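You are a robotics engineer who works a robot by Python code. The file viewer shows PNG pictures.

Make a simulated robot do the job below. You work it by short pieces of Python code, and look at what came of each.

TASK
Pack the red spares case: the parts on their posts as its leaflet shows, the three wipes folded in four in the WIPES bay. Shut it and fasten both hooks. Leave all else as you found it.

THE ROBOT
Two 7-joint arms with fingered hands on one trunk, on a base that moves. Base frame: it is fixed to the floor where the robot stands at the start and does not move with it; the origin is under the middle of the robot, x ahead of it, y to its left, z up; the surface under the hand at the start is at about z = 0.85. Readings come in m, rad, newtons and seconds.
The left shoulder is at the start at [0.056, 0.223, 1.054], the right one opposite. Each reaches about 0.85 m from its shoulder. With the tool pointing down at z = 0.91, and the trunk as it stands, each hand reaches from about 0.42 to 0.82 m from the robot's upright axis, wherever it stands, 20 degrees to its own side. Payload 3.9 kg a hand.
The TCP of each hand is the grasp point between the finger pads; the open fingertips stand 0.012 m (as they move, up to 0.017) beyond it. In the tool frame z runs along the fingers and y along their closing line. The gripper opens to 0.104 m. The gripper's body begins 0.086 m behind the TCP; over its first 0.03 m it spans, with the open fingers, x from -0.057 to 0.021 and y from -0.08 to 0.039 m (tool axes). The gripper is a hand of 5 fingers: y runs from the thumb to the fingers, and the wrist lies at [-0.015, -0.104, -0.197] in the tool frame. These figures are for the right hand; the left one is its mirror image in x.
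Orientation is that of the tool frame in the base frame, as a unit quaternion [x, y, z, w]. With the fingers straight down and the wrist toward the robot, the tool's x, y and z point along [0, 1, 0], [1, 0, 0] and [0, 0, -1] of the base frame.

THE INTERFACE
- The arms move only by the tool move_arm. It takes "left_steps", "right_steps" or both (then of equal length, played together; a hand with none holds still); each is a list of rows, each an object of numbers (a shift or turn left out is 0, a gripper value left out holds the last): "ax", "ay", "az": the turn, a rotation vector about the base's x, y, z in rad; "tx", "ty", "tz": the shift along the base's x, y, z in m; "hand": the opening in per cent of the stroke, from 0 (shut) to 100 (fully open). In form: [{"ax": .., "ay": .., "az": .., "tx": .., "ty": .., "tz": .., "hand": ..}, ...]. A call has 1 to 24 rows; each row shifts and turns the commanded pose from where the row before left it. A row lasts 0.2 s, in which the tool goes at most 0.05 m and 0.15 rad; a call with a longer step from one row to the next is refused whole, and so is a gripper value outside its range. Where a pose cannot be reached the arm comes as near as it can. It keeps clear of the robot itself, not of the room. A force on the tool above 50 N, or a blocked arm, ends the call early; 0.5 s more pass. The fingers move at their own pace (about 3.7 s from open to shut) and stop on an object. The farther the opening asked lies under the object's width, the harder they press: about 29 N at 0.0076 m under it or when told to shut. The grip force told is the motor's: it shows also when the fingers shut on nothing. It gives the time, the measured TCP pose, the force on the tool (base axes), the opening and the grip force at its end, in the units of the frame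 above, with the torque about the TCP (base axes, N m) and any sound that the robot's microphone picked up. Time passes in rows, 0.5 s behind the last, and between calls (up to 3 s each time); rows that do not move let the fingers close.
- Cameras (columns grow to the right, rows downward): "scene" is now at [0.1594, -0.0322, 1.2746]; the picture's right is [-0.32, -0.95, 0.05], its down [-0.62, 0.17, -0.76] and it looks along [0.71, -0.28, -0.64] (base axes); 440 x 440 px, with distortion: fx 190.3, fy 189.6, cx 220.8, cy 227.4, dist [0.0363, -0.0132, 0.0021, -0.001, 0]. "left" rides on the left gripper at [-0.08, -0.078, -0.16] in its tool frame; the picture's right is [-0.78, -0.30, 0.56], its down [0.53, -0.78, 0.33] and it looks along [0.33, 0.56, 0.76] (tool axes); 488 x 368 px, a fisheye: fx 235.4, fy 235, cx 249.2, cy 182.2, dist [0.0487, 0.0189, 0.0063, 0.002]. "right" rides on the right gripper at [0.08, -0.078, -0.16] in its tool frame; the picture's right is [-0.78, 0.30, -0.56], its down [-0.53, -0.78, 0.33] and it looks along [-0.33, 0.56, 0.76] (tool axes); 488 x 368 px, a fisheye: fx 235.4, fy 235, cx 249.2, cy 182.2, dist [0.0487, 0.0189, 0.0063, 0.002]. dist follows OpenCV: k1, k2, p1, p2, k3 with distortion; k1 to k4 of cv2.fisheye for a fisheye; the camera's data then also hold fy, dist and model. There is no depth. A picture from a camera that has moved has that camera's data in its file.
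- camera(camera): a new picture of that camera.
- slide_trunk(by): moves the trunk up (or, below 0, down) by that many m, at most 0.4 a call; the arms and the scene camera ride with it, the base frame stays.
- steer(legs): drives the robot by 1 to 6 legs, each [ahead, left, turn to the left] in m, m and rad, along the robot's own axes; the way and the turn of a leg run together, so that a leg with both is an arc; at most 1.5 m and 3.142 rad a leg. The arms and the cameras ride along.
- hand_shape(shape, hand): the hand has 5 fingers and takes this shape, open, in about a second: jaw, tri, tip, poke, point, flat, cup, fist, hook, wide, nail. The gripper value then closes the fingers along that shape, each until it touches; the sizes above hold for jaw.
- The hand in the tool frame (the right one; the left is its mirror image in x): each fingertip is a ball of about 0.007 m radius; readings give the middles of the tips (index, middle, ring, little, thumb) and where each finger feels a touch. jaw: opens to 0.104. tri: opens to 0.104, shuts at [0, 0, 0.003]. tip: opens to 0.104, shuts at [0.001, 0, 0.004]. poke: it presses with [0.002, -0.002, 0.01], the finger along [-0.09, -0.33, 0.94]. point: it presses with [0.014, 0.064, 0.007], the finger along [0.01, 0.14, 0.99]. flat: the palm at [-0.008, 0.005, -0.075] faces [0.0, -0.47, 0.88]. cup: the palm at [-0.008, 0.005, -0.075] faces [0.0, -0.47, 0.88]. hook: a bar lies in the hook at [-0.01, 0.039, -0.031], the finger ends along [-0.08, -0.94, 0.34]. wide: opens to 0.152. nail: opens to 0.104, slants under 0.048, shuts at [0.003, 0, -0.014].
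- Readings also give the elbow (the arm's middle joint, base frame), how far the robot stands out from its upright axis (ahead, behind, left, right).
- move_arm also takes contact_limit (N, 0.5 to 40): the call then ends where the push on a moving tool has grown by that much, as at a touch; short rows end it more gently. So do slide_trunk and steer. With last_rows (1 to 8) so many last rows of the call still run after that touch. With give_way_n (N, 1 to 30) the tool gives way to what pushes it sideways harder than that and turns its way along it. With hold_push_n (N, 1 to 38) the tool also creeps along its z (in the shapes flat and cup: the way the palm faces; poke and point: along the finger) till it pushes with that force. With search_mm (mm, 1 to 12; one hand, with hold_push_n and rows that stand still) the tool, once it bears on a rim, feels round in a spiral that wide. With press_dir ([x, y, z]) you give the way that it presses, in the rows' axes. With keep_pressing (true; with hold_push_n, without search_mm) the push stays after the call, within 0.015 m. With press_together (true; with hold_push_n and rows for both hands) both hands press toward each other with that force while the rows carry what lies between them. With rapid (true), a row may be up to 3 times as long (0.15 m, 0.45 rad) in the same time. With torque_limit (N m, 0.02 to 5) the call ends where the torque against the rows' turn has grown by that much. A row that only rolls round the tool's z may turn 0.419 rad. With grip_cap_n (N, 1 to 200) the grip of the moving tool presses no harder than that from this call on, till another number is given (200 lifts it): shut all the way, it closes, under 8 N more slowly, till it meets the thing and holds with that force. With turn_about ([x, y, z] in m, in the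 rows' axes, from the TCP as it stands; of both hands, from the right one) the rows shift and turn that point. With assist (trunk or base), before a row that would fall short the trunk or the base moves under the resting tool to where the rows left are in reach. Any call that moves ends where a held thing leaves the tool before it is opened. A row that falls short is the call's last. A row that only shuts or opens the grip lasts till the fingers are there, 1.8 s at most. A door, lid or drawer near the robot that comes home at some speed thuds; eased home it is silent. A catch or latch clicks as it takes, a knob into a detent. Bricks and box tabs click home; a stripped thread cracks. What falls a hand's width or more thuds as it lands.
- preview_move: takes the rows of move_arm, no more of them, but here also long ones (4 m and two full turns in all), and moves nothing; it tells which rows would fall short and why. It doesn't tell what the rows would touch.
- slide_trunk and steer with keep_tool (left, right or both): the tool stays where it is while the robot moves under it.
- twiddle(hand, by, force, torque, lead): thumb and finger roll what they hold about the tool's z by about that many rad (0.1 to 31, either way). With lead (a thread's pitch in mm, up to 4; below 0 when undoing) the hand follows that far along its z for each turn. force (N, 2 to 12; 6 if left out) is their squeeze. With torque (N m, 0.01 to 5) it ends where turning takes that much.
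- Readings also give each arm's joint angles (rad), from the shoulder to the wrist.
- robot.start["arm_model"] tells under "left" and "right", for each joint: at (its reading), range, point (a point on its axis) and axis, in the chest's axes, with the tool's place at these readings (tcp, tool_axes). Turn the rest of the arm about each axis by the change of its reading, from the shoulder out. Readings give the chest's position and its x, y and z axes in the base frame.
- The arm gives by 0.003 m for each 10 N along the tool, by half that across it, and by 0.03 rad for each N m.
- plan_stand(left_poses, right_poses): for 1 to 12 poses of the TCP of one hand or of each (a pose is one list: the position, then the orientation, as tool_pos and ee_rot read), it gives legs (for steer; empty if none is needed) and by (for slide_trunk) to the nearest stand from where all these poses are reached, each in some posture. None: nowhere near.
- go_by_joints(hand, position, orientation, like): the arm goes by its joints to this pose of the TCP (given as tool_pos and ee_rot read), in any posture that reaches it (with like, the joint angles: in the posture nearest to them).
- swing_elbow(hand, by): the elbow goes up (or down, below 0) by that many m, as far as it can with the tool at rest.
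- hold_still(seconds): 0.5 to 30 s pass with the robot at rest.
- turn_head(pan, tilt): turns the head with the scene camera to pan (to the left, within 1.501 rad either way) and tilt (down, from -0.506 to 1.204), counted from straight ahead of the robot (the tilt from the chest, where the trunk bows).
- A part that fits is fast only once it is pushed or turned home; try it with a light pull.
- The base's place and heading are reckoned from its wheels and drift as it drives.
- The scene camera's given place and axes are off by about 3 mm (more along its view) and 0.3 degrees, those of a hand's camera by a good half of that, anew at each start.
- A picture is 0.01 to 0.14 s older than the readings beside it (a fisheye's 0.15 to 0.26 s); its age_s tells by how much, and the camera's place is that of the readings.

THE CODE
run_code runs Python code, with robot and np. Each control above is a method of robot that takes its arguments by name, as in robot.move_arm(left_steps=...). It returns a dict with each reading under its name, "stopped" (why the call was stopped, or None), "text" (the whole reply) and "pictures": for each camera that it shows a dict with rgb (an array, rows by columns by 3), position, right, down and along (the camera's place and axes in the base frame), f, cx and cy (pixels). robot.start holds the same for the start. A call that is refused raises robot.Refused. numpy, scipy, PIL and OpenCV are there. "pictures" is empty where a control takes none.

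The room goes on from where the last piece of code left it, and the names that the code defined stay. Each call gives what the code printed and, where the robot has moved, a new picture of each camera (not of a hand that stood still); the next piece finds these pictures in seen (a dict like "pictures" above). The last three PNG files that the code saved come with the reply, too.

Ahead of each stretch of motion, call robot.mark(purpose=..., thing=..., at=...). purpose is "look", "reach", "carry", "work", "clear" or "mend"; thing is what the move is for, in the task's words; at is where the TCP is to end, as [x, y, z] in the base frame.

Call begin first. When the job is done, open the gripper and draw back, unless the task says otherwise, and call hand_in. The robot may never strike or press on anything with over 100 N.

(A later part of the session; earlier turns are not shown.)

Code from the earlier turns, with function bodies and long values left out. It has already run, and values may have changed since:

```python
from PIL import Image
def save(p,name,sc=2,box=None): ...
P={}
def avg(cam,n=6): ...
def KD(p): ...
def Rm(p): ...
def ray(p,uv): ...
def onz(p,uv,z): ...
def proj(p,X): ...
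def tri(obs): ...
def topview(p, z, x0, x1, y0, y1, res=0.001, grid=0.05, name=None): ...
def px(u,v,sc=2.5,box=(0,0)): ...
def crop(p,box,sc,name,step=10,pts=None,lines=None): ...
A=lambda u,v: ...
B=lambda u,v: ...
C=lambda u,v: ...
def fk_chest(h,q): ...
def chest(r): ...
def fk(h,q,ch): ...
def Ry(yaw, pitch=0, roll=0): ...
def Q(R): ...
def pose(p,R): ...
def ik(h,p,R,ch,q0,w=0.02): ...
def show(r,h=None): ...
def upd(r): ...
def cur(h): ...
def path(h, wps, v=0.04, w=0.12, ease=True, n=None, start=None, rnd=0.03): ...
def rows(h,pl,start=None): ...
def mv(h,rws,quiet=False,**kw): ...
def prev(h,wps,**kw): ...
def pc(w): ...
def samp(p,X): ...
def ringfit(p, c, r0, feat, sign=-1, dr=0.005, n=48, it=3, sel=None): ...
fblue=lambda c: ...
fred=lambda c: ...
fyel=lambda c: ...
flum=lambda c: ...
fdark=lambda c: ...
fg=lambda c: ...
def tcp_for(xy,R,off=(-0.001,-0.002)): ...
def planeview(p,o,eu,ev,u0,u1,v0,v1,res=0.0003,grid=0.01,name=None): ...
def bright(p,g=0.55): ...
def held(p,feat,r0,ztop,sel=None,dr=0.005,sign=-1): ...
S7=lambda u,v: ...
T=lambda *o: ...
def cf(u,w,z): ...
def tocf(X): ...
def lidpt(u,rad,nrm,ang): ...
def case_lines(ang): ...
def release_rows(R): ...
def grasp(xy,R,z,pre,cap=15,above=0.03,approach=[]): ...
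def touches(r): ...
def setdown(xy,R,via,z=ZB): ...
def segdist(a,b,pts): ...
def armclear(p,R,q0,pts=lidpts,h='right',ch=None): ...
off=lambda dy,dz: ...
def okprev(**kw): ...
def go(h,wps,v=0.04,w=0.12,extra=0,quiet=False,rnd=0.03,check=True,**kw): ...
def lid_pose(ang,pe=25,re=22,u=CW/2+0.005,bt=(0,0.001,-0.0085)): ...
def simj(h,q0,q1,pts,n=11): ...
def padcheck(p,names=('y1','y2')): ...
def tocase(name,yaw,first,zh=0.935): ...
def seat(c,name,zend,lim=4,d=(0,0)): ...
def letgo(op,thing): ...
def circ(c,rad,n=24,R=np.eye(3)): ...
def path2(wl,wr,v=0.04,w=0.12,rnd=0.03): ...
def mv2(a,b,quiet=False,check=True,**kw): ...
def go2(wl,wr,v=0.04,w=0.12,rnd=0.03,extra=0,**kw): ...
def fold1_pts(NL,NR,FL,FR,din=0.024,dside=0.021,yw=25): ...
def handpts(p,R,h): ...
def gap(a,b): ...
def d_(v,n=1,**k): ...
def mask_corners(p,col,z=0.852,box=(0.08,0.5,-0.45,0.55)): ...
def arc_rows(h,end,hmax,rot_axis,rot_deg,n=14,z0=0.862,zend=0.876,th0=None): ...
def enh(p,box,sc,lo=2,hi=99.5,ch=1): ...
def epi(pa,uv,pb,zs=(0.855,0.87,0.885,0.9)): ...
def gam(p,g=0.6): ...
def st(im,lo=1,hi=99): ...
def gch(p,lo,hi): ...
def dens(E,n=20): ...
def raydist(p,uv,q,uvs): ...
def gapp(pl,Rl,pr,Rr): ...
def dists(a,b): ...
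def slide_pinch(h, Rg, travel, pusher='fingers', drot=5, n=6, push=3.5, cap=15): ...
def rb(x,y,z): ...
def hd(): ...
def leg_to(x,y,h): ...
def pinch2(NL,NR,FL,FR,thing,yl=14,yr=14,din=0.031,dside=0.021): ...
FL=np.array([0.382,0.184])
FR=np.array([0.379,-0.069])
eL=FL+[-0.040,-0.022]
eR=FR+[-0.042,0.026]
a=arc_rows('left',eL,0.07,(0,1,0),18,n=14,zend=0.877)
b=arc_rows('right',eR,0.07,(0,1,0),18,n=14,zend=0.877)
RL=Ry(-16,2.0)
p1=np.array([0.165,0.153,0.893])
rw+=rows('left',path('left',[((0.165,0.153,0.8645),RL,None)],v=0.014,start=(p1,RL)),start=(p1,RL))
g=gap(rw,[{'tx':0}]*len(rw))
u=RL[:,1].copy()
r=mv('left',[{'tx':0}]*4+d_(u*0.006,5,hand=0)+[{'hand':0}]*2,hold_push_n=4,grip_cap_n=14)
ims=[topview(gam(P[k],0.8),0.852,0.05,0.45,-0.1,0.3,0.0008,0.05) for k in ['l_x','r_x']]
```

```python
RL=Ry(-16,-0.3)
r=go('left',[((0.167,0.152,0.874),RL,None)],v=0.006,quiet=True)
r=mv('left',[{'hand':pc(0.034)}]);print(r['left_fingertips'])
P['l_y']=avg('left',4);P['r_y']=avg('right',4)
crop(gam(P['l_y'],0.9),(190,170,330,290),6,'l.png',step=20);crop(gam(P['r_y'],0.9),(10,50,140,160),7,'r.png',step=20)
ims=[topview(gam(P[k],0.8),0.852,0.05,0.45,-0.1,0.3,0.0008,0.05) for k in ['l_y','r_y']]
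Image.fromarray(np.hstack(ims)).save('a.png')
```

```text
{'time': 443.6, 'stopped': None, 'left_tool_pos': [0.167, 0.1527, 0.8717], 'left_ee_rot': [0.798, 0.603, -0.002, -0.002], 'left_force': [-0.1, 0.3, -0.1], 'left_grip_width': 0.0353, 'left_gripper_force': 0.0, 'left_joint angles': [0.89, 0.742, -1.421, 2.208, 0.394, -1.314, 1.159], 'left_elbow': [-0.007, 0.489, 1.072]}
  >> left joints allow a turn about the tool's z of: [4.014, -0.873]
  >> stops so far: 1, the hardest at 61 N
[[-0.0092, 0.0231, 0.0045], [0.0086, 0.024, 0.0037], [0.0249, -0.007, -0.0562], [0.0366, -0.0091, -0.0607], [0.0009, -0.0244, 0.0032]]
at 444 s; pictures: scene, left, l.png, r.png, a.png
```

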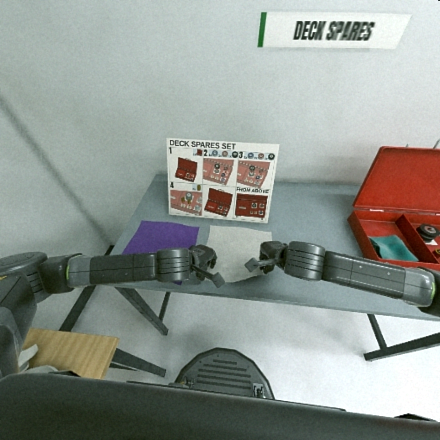

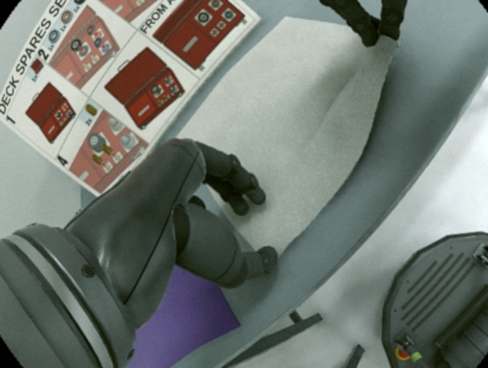

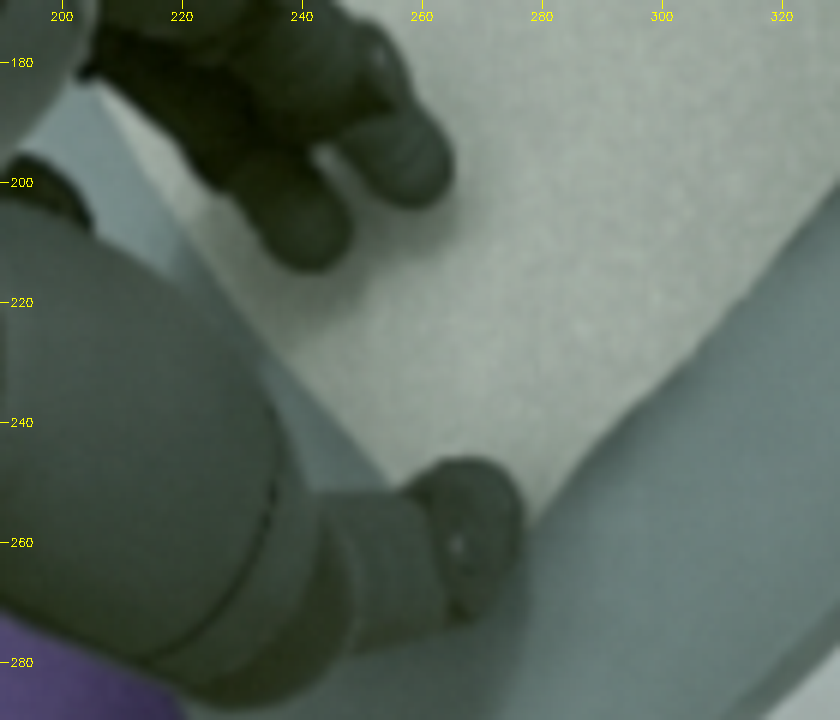

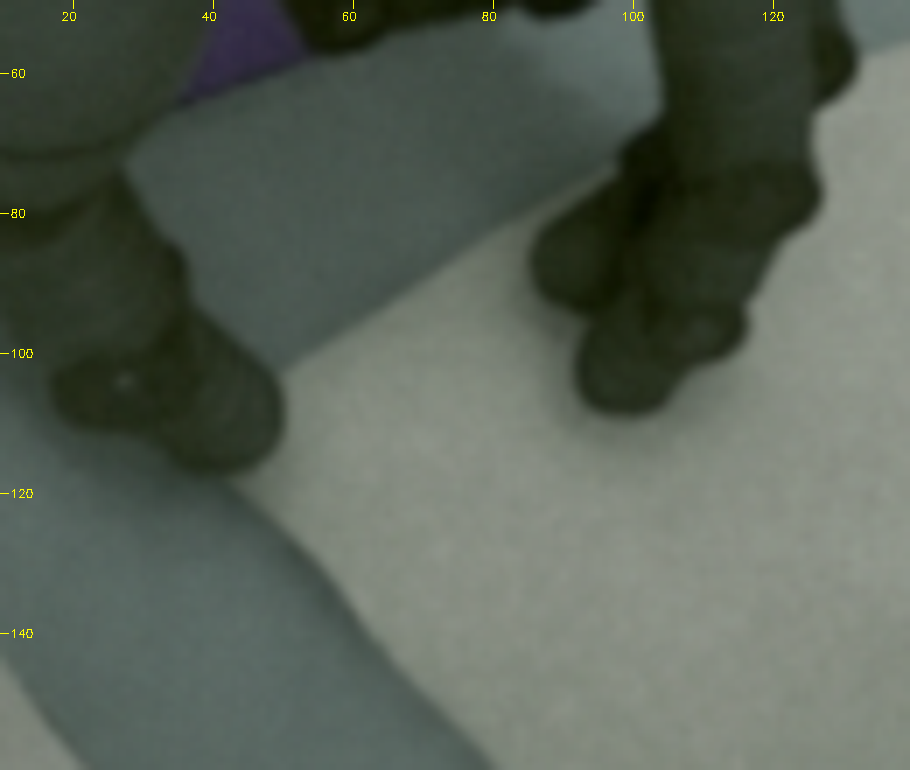

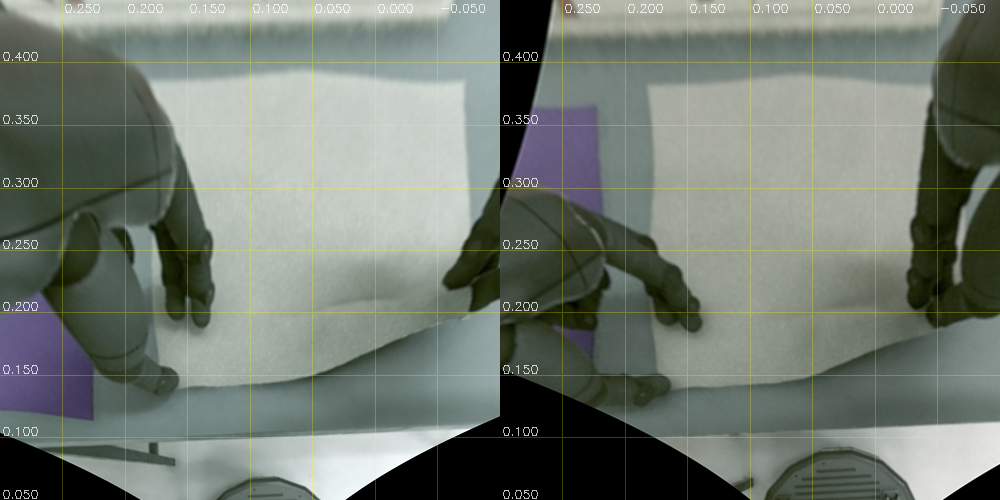

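```python
r=go('left',[((0.169,0.150,0.864),RL,None)],v=0.004,quiet=True)
r=mv('left',[{'tx':0}]*4+d_(u*0.005,5,hand=0)+[{'hand':0}]*2,hold_push_n=5.5,grip_cap_n=14);print(r['left_fingertips'])
P['l_z']=avg('left',4);P['r_z']=avg('right',4)
crop(gam(P['l_z'],0.9),(190,170,330,290),6,'l.png',step=20);crop(gam(P['r_z'],0.9),(20,50,150,160),7,'r.png',step=20)
ims=[topview(gam(P[k],0.8),0.852,0.05,0.45,-0.1,0.3,0.0008,0.05) for k in ['l_z','r_z']]
Image.fromarray(np.hstack(ims)).save('a.png')
```

```text
{'time': 447.7, 'stopped': None, 'left_tool_pos': [0.1746, 0.1474, 0.864], 'left_ee_rot': [0.801, 0.599, -0.001, 0.0], 'left_force': [0.2, -0.6, 6.3], 'left_grip_width': 0.0, 'left_gripper_force': 10.7, 'left_joint angles': [0.883, 0.721, -1.421, 2.164, 0.387, -1.286, 1.141], 'left_elbow': [-0.0039, 0.483, 1.068]}
  >> left joints allow a turn about the tool's z of: [4.014, -0.873]
  >> stops so far: 1, the hardest at 61 N
[[-0.0094, 0.0033, 0.0041], [0.0087, 0.0024, 0.0052], [0.0249, -0.007, -0.0562], [0.0362, -0.0089, -0.0625], [0.0, -0.0095, 0.0054]]
at 448 s; pictures: scene, left, l.png, r.png, a.png
```

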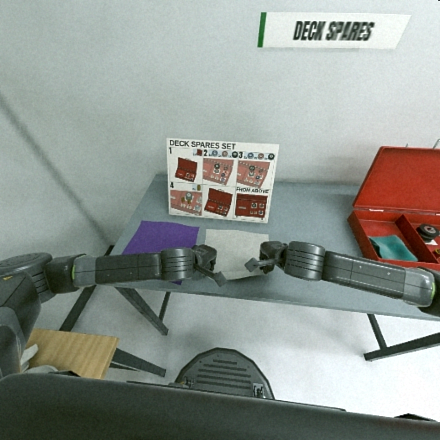

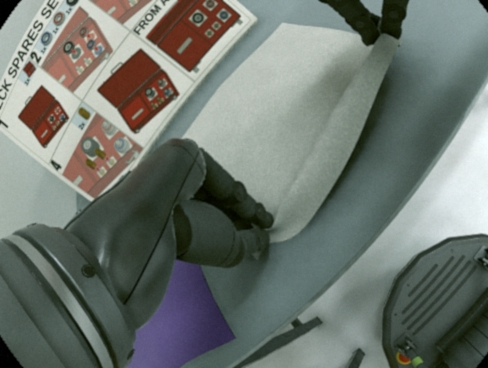

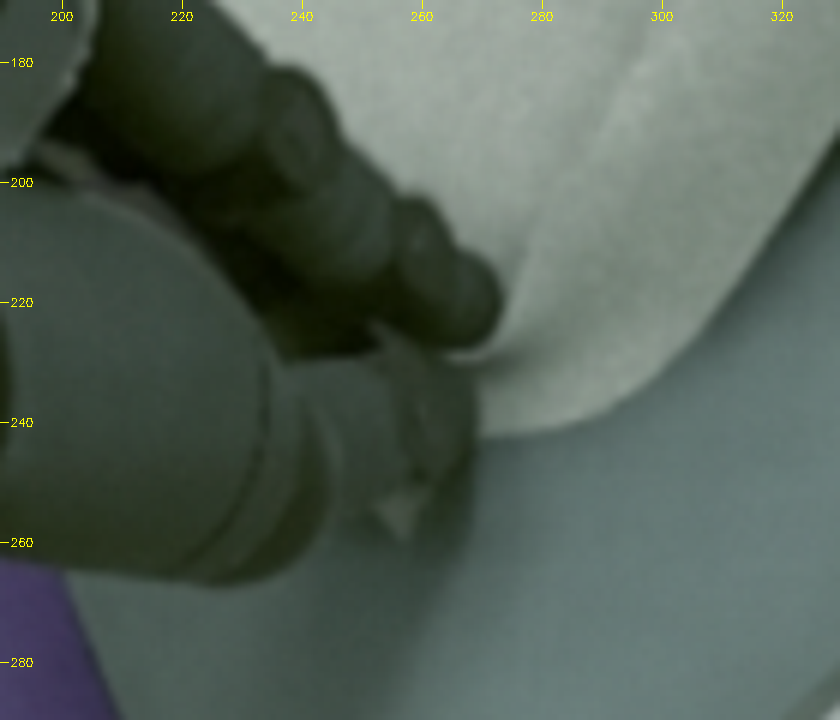

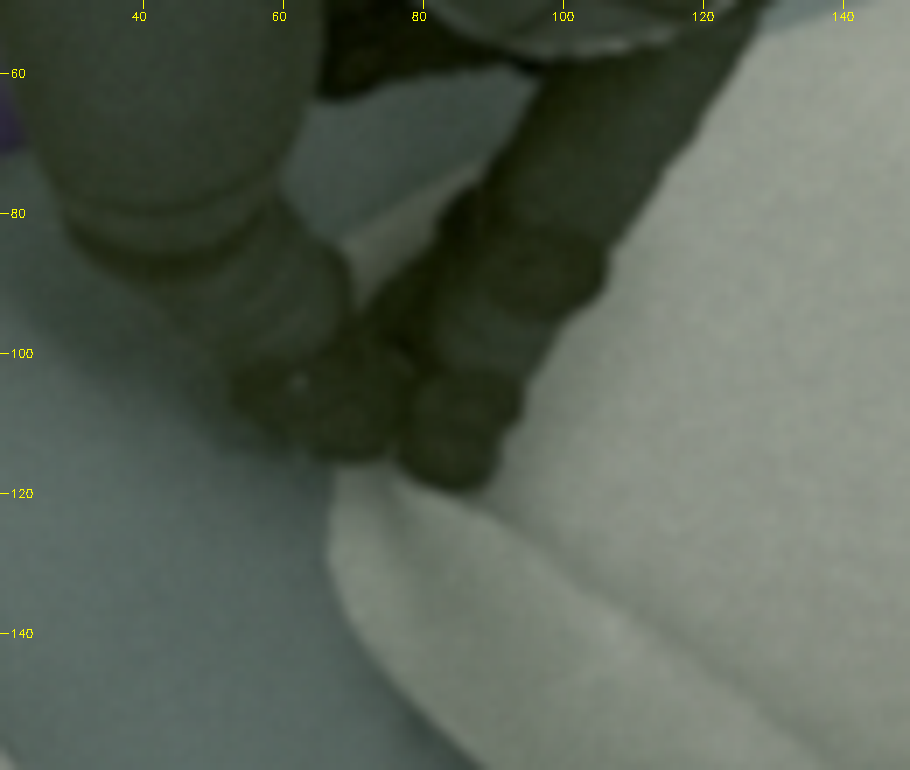

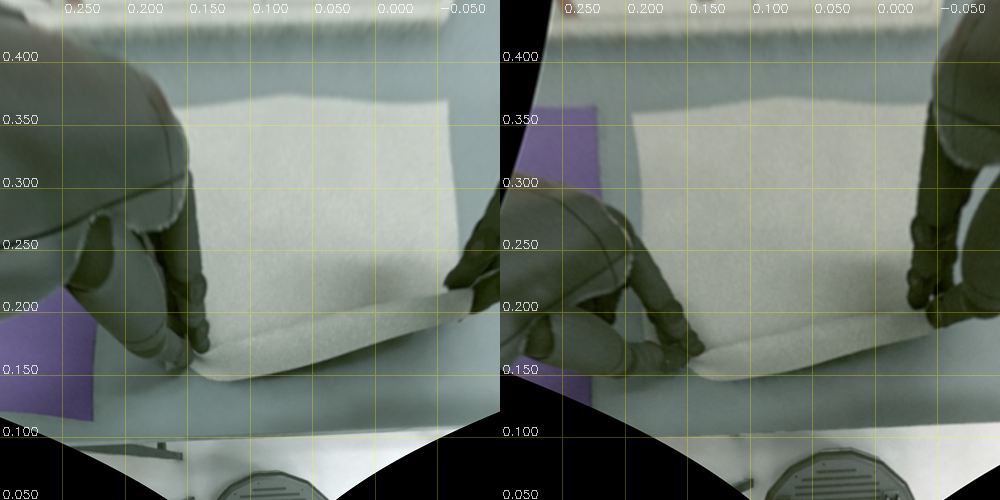

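```python
eL=np.array([0.3185,0.157]);eR=np.array([0.324,-0.028])
robot.mark(purpose='work',thing='white wipe',at=[eR[0],eR[1],0.877])
a=arc_rows('left',eL,0.068,(0,1,0),18,n=13,zend=0.877);b=arc_rows('right',eR,0.068,(0,1,0),15,n=13,zend=0.877)
print(gap(a,b),dists(a,b));assert gap(a,b).min()>0.005 and dists(a,b).max()<0.188
r=mv2(a,b)
print(r['left_fingertips'],r['right_fingertips'])
P['l_1']=avg('left',4);P['r_1']=avg('right',4);P['s_1']=avg('scene',4)
save(gam(P['l_1'],0.9),'l.png',2);save(gam(P['r_1'],0.9),'r.png',2)
ims=[topview(gam(P[k],0.9),0.855,0.15,0.45,-0.1,0.25,0.0007,0.05) for k in ['s_1','l_1','r_1']]
Image.fromarray(np.hstack(ims)).save('a.png')
```

```text
[0.024 0.023 0.022 0.02  0.019 0.018 0.017 0.017 0.016 0.016 0.016 0.016 0.016] [0.184 0.184 0.184 0.184 0.184 0.184 0.184 0.184 0.184 0.185 0.185 0.185 0.185]
{'time': 451.4, 'stopped': None, 'left_tool_pos': [0.3181, 0.1575, 0.8735], 'left_ee_rot': [0.789, 0.593, -0.128, -0.096], 'left_force': [-0.1, -0.6, -0.1], 'left_grip_width': 0.0, 'left_gripper_force': 13.9, 'left_joint angles': [1.114, 0.459, -1.283, 1.408, 1.035, -1.237, 0.604], 'left_elbow': [0.071, 0.414, 1.101], 'right_tool_pos': [0.3243, -0.028, 0.8766], 'right_ee_rot': [0.595, 0.789, -0.089, -0.122], 'right_force': [0.1, 0.0, 0.3], 'right_grip_width': 0.0, 'right_gripper_force': 11.6, 'right_joint angles': [1.148, 0.532, -1.347, 1.482, 1.028, -1.208, 0.75], 'right_elbow': [0.102, -0.31, 1.114]}
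  >> left joints allow a turn about the tool's z of: [1.396, -1.92]
  >> right joints allow a turn about the tool's z of: [1.92, -1.571]
  >> stops so far: 1, the hardest at 61 N
[[-0.0093, 0.0007, 0.0044], [0.0129, 0.0013, 0.0034], [0.0237, -0.0045, -0.0652], [0.0367, -0.0057, -0.0702], [0.002, -0.0078, 0.0035]] [[0.0084, 0.0002, 0.0044], [-0.0079, 0.0038, 0.0053], [-0.0248, -0.0039, -0.0662], [-0.0371, -0.0059, -0.071], [0.0006, -0.0106, 0.0036]]
at 452 s; pictures: scene, right, left, l.png, r.png, a.png
```

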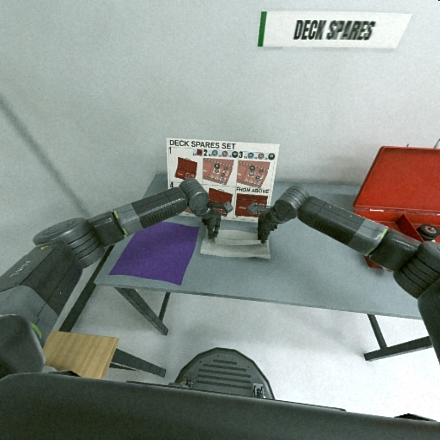

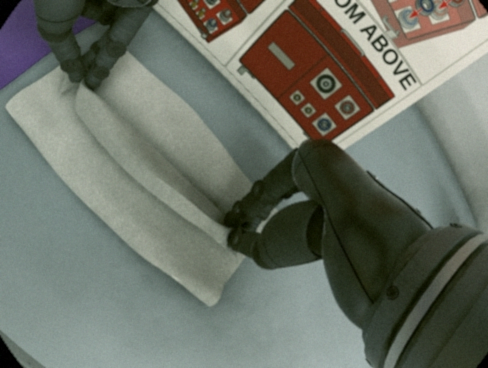

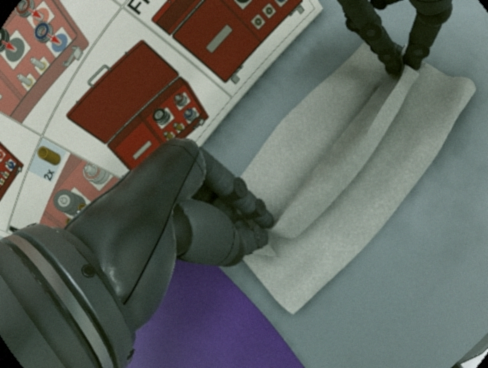

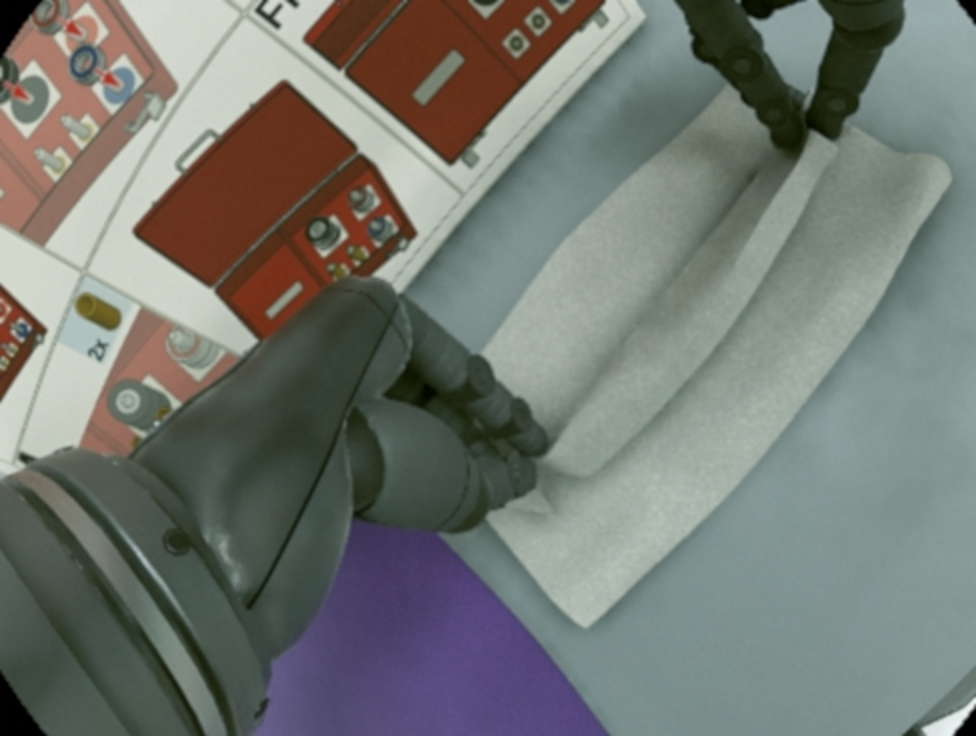

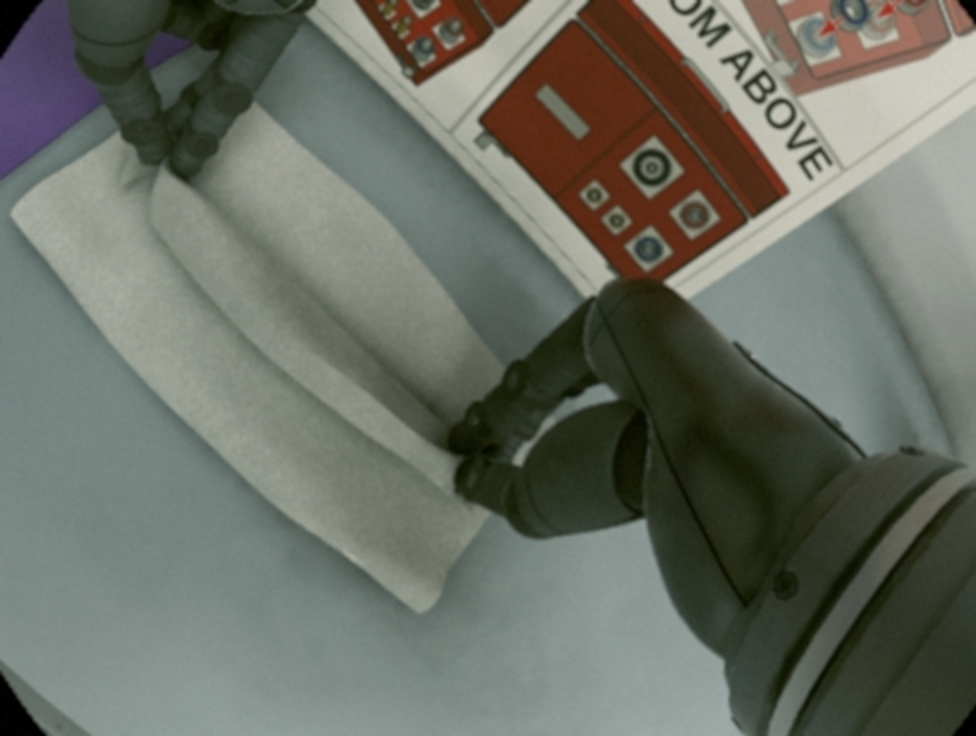

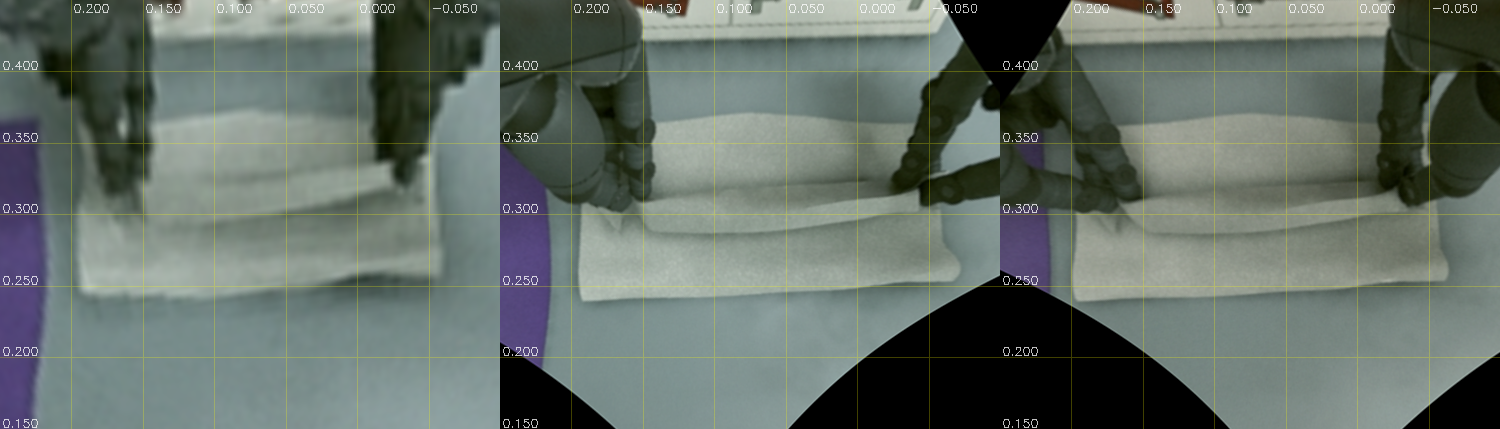

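```python
robot.mark(purpose='clear',thing='white wipe',at=[0.35,-0.03,0.92])
o=[dict(tx=0.002,tz=0.0015,hand=pc(0.034))]*4
r=mv2(o,o,quiet=True)
pl0,Rl0=cur('left');pr0,Rr0=cur('right')
robot.mark(purpose='reach',thing='white wipe',at=[0.31,0.16,0.925])
wl=[(pl0+[0.022,0.002,0.022],Ry(-17,-14),None),((0.335,0.2,0.96),Ry(-22,-6),None),((0.22,0.37,0.99),Ry(-38,5),None)]
wr=[(pr0+[0.022,-0.002,0.022],Ry(17,-12),None),((0.335,0.0,0.945),Ry(45,-6),None),((0.31,0.155,0.925),Ry(91,-3),None)]
a,b=path2(wl,wr,v=0.035,w=0.13,rnd=0.015)
g=gap(a,b);print(len(a),g);assert g.min()>0.005
r=mv2(a,b)
P['s_2']=avg('scene',4);P['r_2']=avg('right',6);P['l_2']=avg('left',6)
ims=[topview(gam(P[k],0.9),0.853,0.2,0.45,-0.1,0.25,0.0007,0.02) for k in ['s_2','r_2','l_2']]
Image.fromarray(np.hstack(ims)).save('a.png')
save(gam(P['r_2'],0.9),'r.png',2);save(gam(P['l_2'],0.9),'l.png',2)
```

```text
13 [0.008 0.008 0.032 0.059 0.09  0.117 0.137 0.146 0.146 0.147 0.149 0.15  0.151]
{'time': 456.7, 'stopped': None, 'left_tool_pos': [0.219, 0.3703, 0.9901], 'left_ee_rot': [0.898, 0.439, 0.021, 0.038], 'left_force': [-0.1, 0.1, -0.2], 'left_grip_width': 0.0331, 'left_gripper_force': 0.1, 'left_joint angles': [0.988, 1.374, -1.08, 1.993, 1.534, -0.805, -0.161], 'left_elbow': [-0.138, 0.593, 1.194], 'right_tool_pos': [0.3101, 0.1564, 0.925], 'right_ee_rot': [-0.009, 1.0, -0.025, -0.002], 'right_force': [0.1, -0.7, 0.3], 'right_grip_width': 0.0338, 'right_gripper_force': 0.1, 'right_joint angles': [1.243, 0.12, -1.311, 1.086, 1.55, -1.122, -0.703], 'right_elbow': [0.139, -0.178, 1.128]}
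  >> left joints allow a turn about the tool's z of: [2.967, -2.793]
  >> right joints allow a turn about the tool's z of: [2.618, -0.524]
  >> stops so far: 1, the hardest at 61 N
at 457 s; pictures: scene, right, left, a.png, r.png, l.png
```

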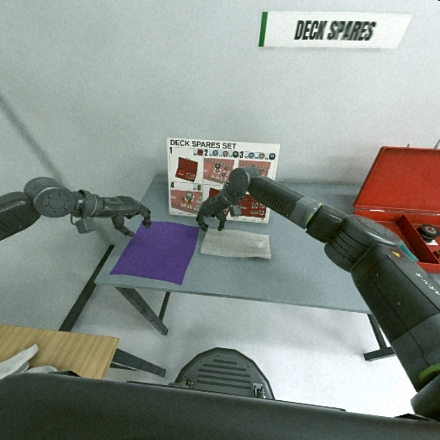

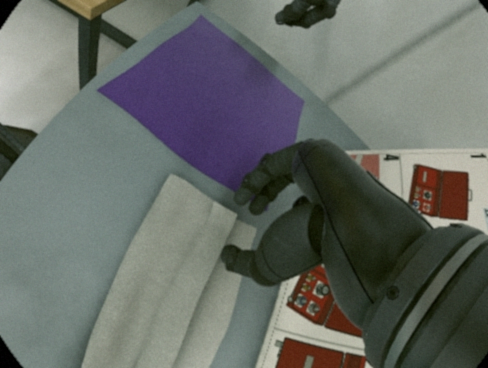

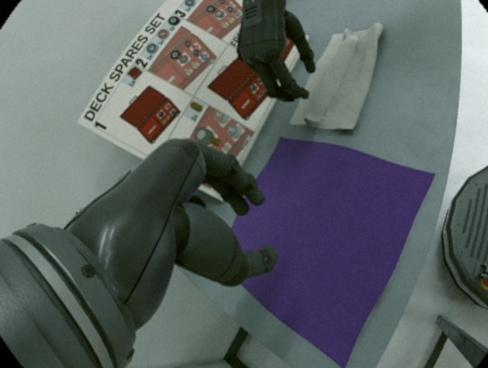

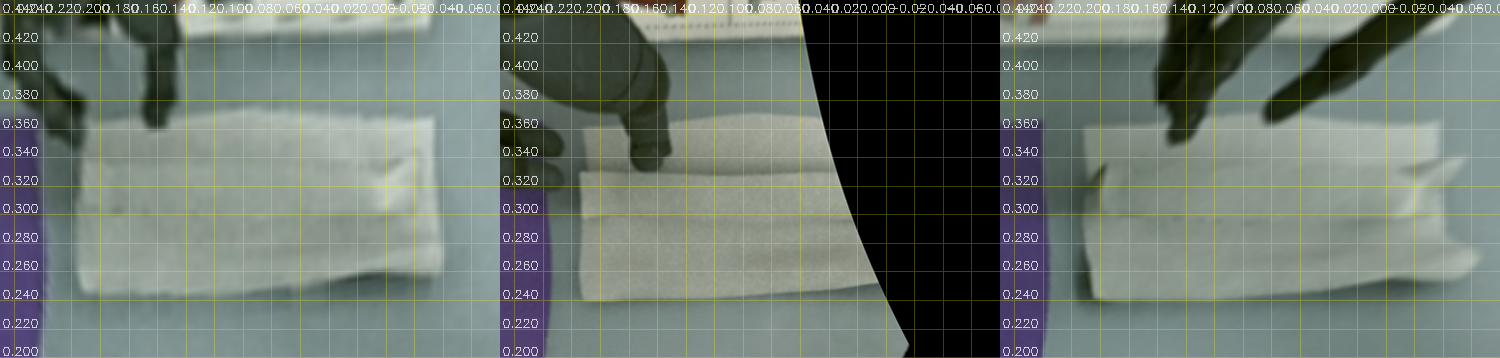

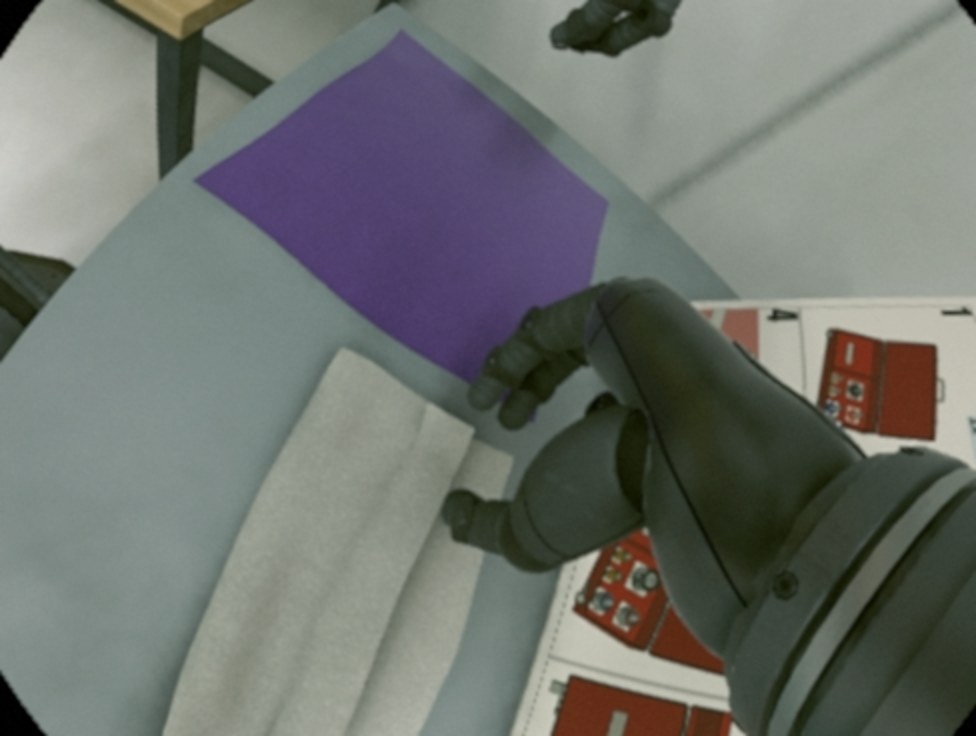

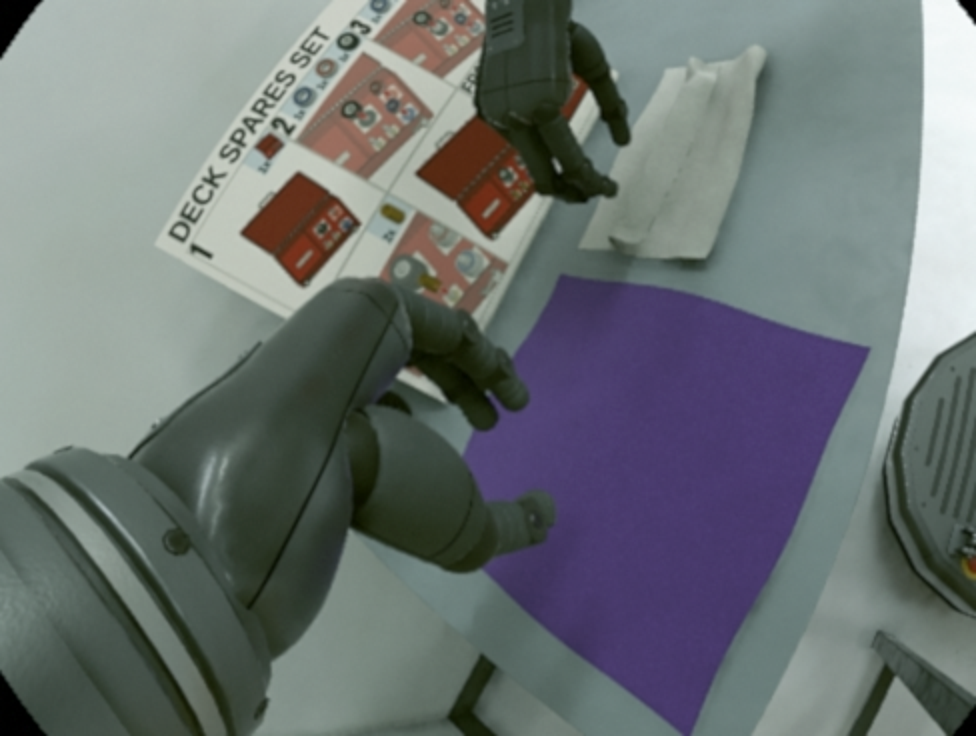

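```python
P['l_2']=avg('left',14);P['r_2']=avg('right',10);P['s_2']=avg('scene',10)
crop(gch(P['l_2'],70,160),(280,15,395,140),8,'l.png',step=10)
crop(gch(P['r_2'],90,160),(70,165,270,368),5,'r.png',step=20)
crop(gch(P['s_2'],130,215),(190,215,280,270),11,'s.png',step=10)
print(tri([(P['r_2'],(236.5,214.5)),(P['l_2'],(305,119))]))
print(tri([(P['r_2'],(213.5,202.5)),(P['l_2'],(320,122))]))
print(tri([(P['r_2'],(256.5,228.5)),(P['l_2'],(290,123.5))]))
print(tri([(P['r_2'],(171,174.5)),(P['l_2'],(354,129))]))
```

```text
(array([0.3226, 0.1868, 0.8662]), [array([-1.1, -0.1]), array([-0.8, -0.1])])
(array([0.2949, 0.1864, 0.862 ]), [array([-0.5, -0. ]), array([-0.3, -0. ])])
(array([0.3596, 0.1912, 0.8531]), [array([-1., -0.]), array([-0.6, -0.1])])
(array([0.239 , 0.1879, 0.8572]), [array([-2.2, -0.3]), array([-1.6,  0.1])])
at 457 s; pictures: l.png, r.png, s.png
```

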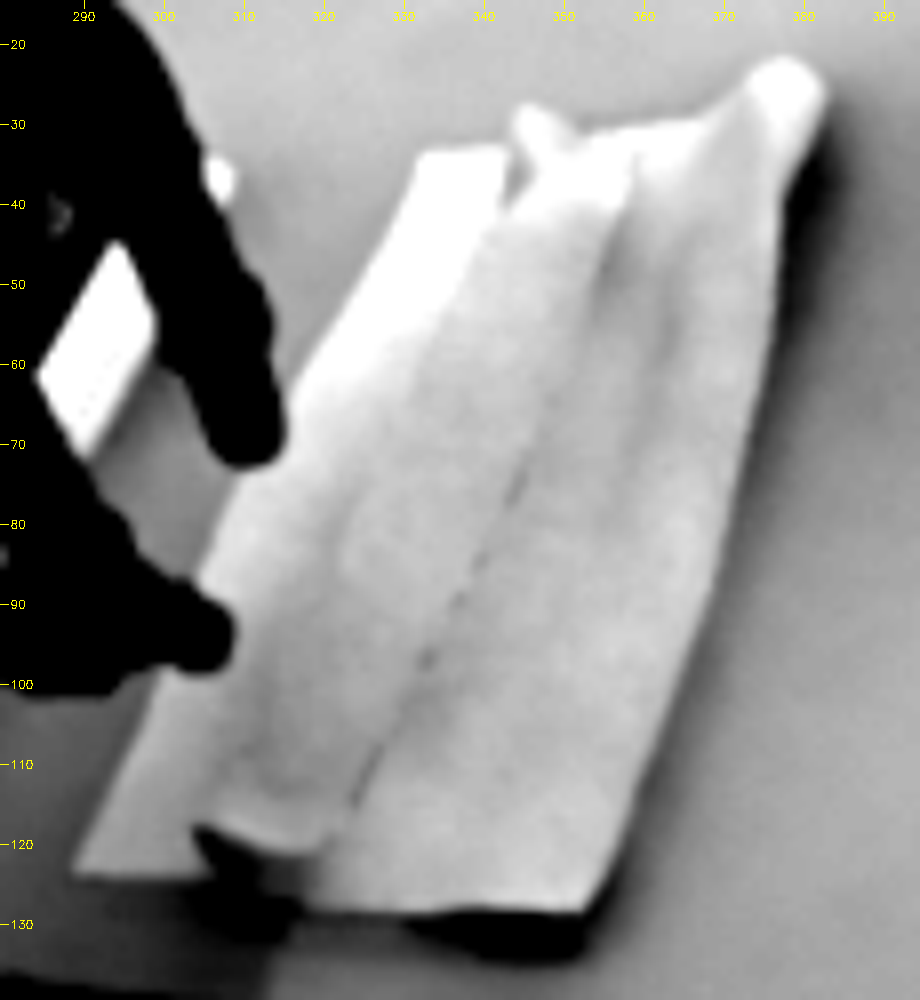

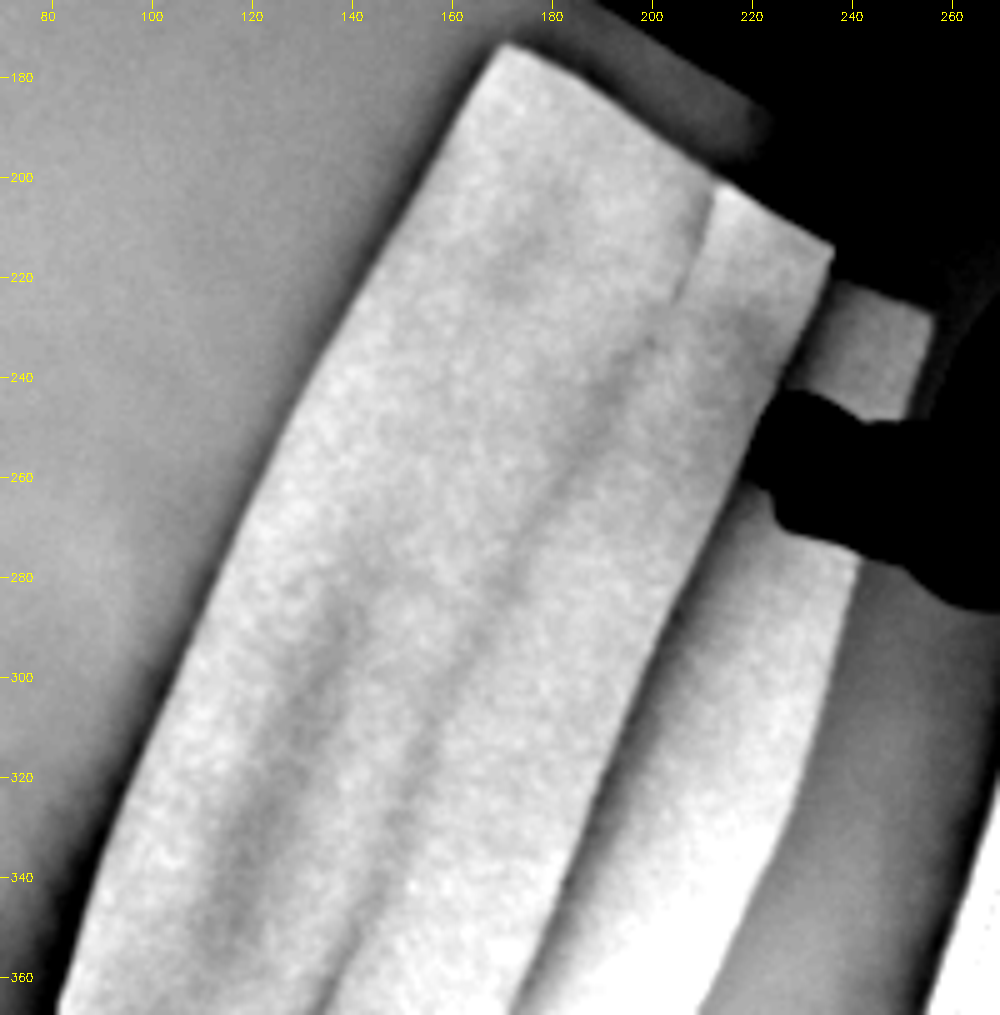

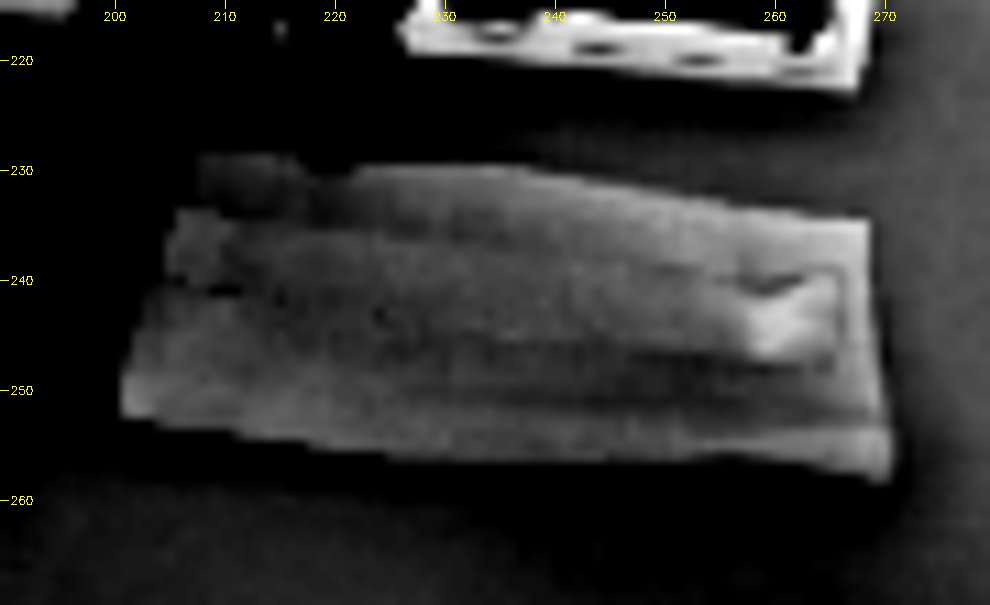

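```python
print(onz(P['r_2'],np.array([(196,238),(175,280),(152,320),(134,365)]),0.859).round(4))
print(onz(P['r_2'],np.array([(212,272),(196,308),(173,365)]),0.864).round(4))
print(onz(P['l_2'],np.array([(324,114),(333,97),(337,89),(344,75),(356,45)]),0.858).round(4))
robot.mark(purpose='mend',thing='white wipe',at=[0.302,0.068,0.866])
r=upd(robot.hand_shape(shape='tip',hand='right'))
r=go('right',[((0.302,0.068,0.89),Ry(91,0),pc(0.030))],v=0.02,extra=3);print(r['right_fingertips'])
P['r_3']=avg('right',8)
crop(gch(P['r_3'],70,160),(140,130,340,330),5,'r.png',step=20)
```

```text
[[0.2961 0.1436 0.859 ]
 [0.2952 0.0962 0.859 ]
 [0.2914 0.0526 0.859 ]
 [0.2935 0.0072 0.859 ]]
[[0.325  0.1192 0.864 ]
 [0.3245 0.0799 0.864 ]
 [0.3259 0.0205 0.864 ]]
[[ 0.2964  0.1675  0.858 ]
 [ 0.2939  0.1307  0.858 ]
 [ 0.293   0.1125  0.858 ]
 [ 0.2912  0.0786  0.858 ]
 [ 0.2927 -0.0045  0.858 ]]
{'time': 459.7, 'stopped': None, 'right_tool_pos': [0.3018, 0.0673, 0.8895], 'right_ee_rot': [-0.008, 1.0, -0.004, 0.0], 'right_force': [0.1, -0.7, 0.3], 'right_grip_width': 0.0295, 'right_gripper_force': 0.0, 'right_joint angles': [1.131, 0.379, -1.283, 1.288, 1.585, -1.077, -0.803], 'right_elbow': [0.115, -0.263, 1.102]}
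  >> right joints allow a turn about the tool's z of: [3.665, -1.047]
  >> stops so far: 1, the hardest at 61 N
[[0.0007, 0.0218, 0.0037], [-0.0088, -0.0044, -0.0468], [-0.0254, -0.007, -0.0548], [-0.0359, -0.0081, -0.0616], [-0.0008, -0.0228, 0.0034]]
at 460 s; pictures: scene, right, r.png
```

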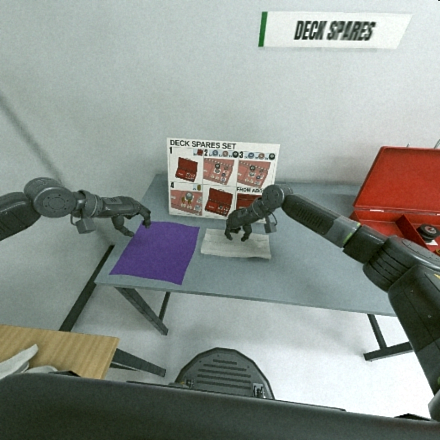

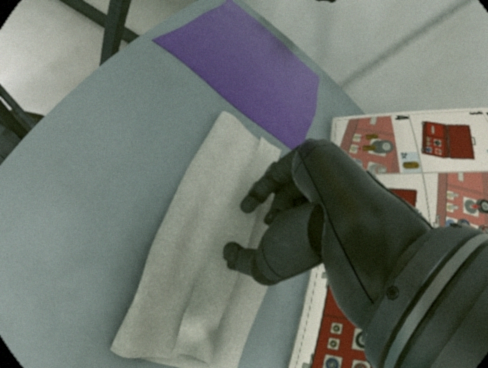

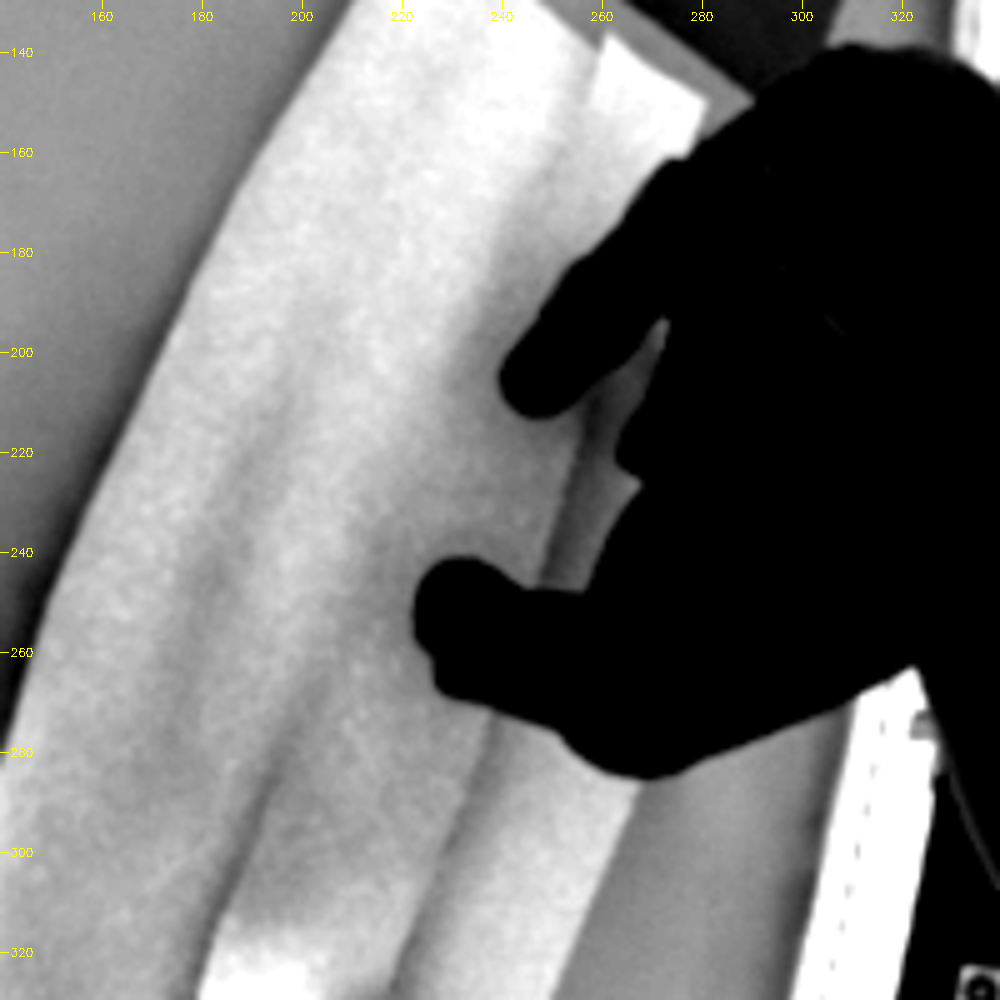

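```python
r=go('right',[((0.300,0.068,0.8675),Ry(91,0.2),None)],v=0.011,quiet=True)
r=mv('right',[{'tx':0}]*4+[{'hand':0}]*2,hold_push_n=4.5,grip_cap_n=9);print(r['right_fingertips'])
r=go('right',[((0.306,0.068,0.884),None,None)],v=0.01);print(r['right_fingertips'])
P['r_4']=avg('right',8);P['l_4']=avg('left',8);P['s_4']=avg('scene',6)
crop(gch(P['r_4'],70,160),(100,90,340,368),3.6,'r.png',step=20)
crop(gch(P['l_4'],60,160),(280,15,395,140),8,'l.png',step=10)
crop(gch(P['s_4'],110,215),(190,215,280,270),11,'s.png',step=10)
```

```text
{'time': 464.7, 'stopped': None, 'right_tool_pos': [0.3008, 0.0676, 0.8622], 'right_ee_rot': [-0.009, 1.0, 0.004, 0.003], 'right_force': [-0.1, -0.8, 0.9], 'right_grip_width': 0.0, 'right_gripper_force': 9.5, 'right_joint angles': [1.079, 0.37, -1.279, 1.25, 1.578, -1.035, -0.86], 'right_elbow': [0.109, -0.26, 1.087]}
  >> right joints allow a turn about the tool's z of: [2.618, -1.047]
  >> stops so far: 1, the hardest at 61 N
[[0.003, -0.0046, 0.0024], [-0.0085, -0.0037, -0.054], [-0.0247, -0.0069, -0.0624], [-0.0362, -0.0076, -0.0661], [-0.0071, -0.0029, -0.0003]]
{'time': 466.5, 'stopped': None, 'right_tool_pos': [0.3056, 0.0681, 0.8841], 'right_ee_rot': [-0.009, 1.0, 0.004, 0.003], 'right_force': [0.1, -0.9, 0.0], 'right_grip_width': 0.0, 'right_gripper_force': 2.6, 'right_joint angles': [1.11, 0.372, -1.264, 1.264, 1.587, -1.068, -0.838], 'right_elbow': [0.113, -0.261, 1.096]}
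  >> right joints allow a turn about the tool's z of: [3.665, -1.047]
  >> stops so far: 1, the hardest at 61 N
[[0.0035, -0.0038, 0.0027], [-0.009, -0.0031, -0.0583], [-0.0249, -0.0048, -0.0648], [-0.0368, -0.0053, -0.0692], [-0.0082, -0.0043, 0.0013]]
at 467 s; pictures: scene, right, r.png, l.png, s.png
```

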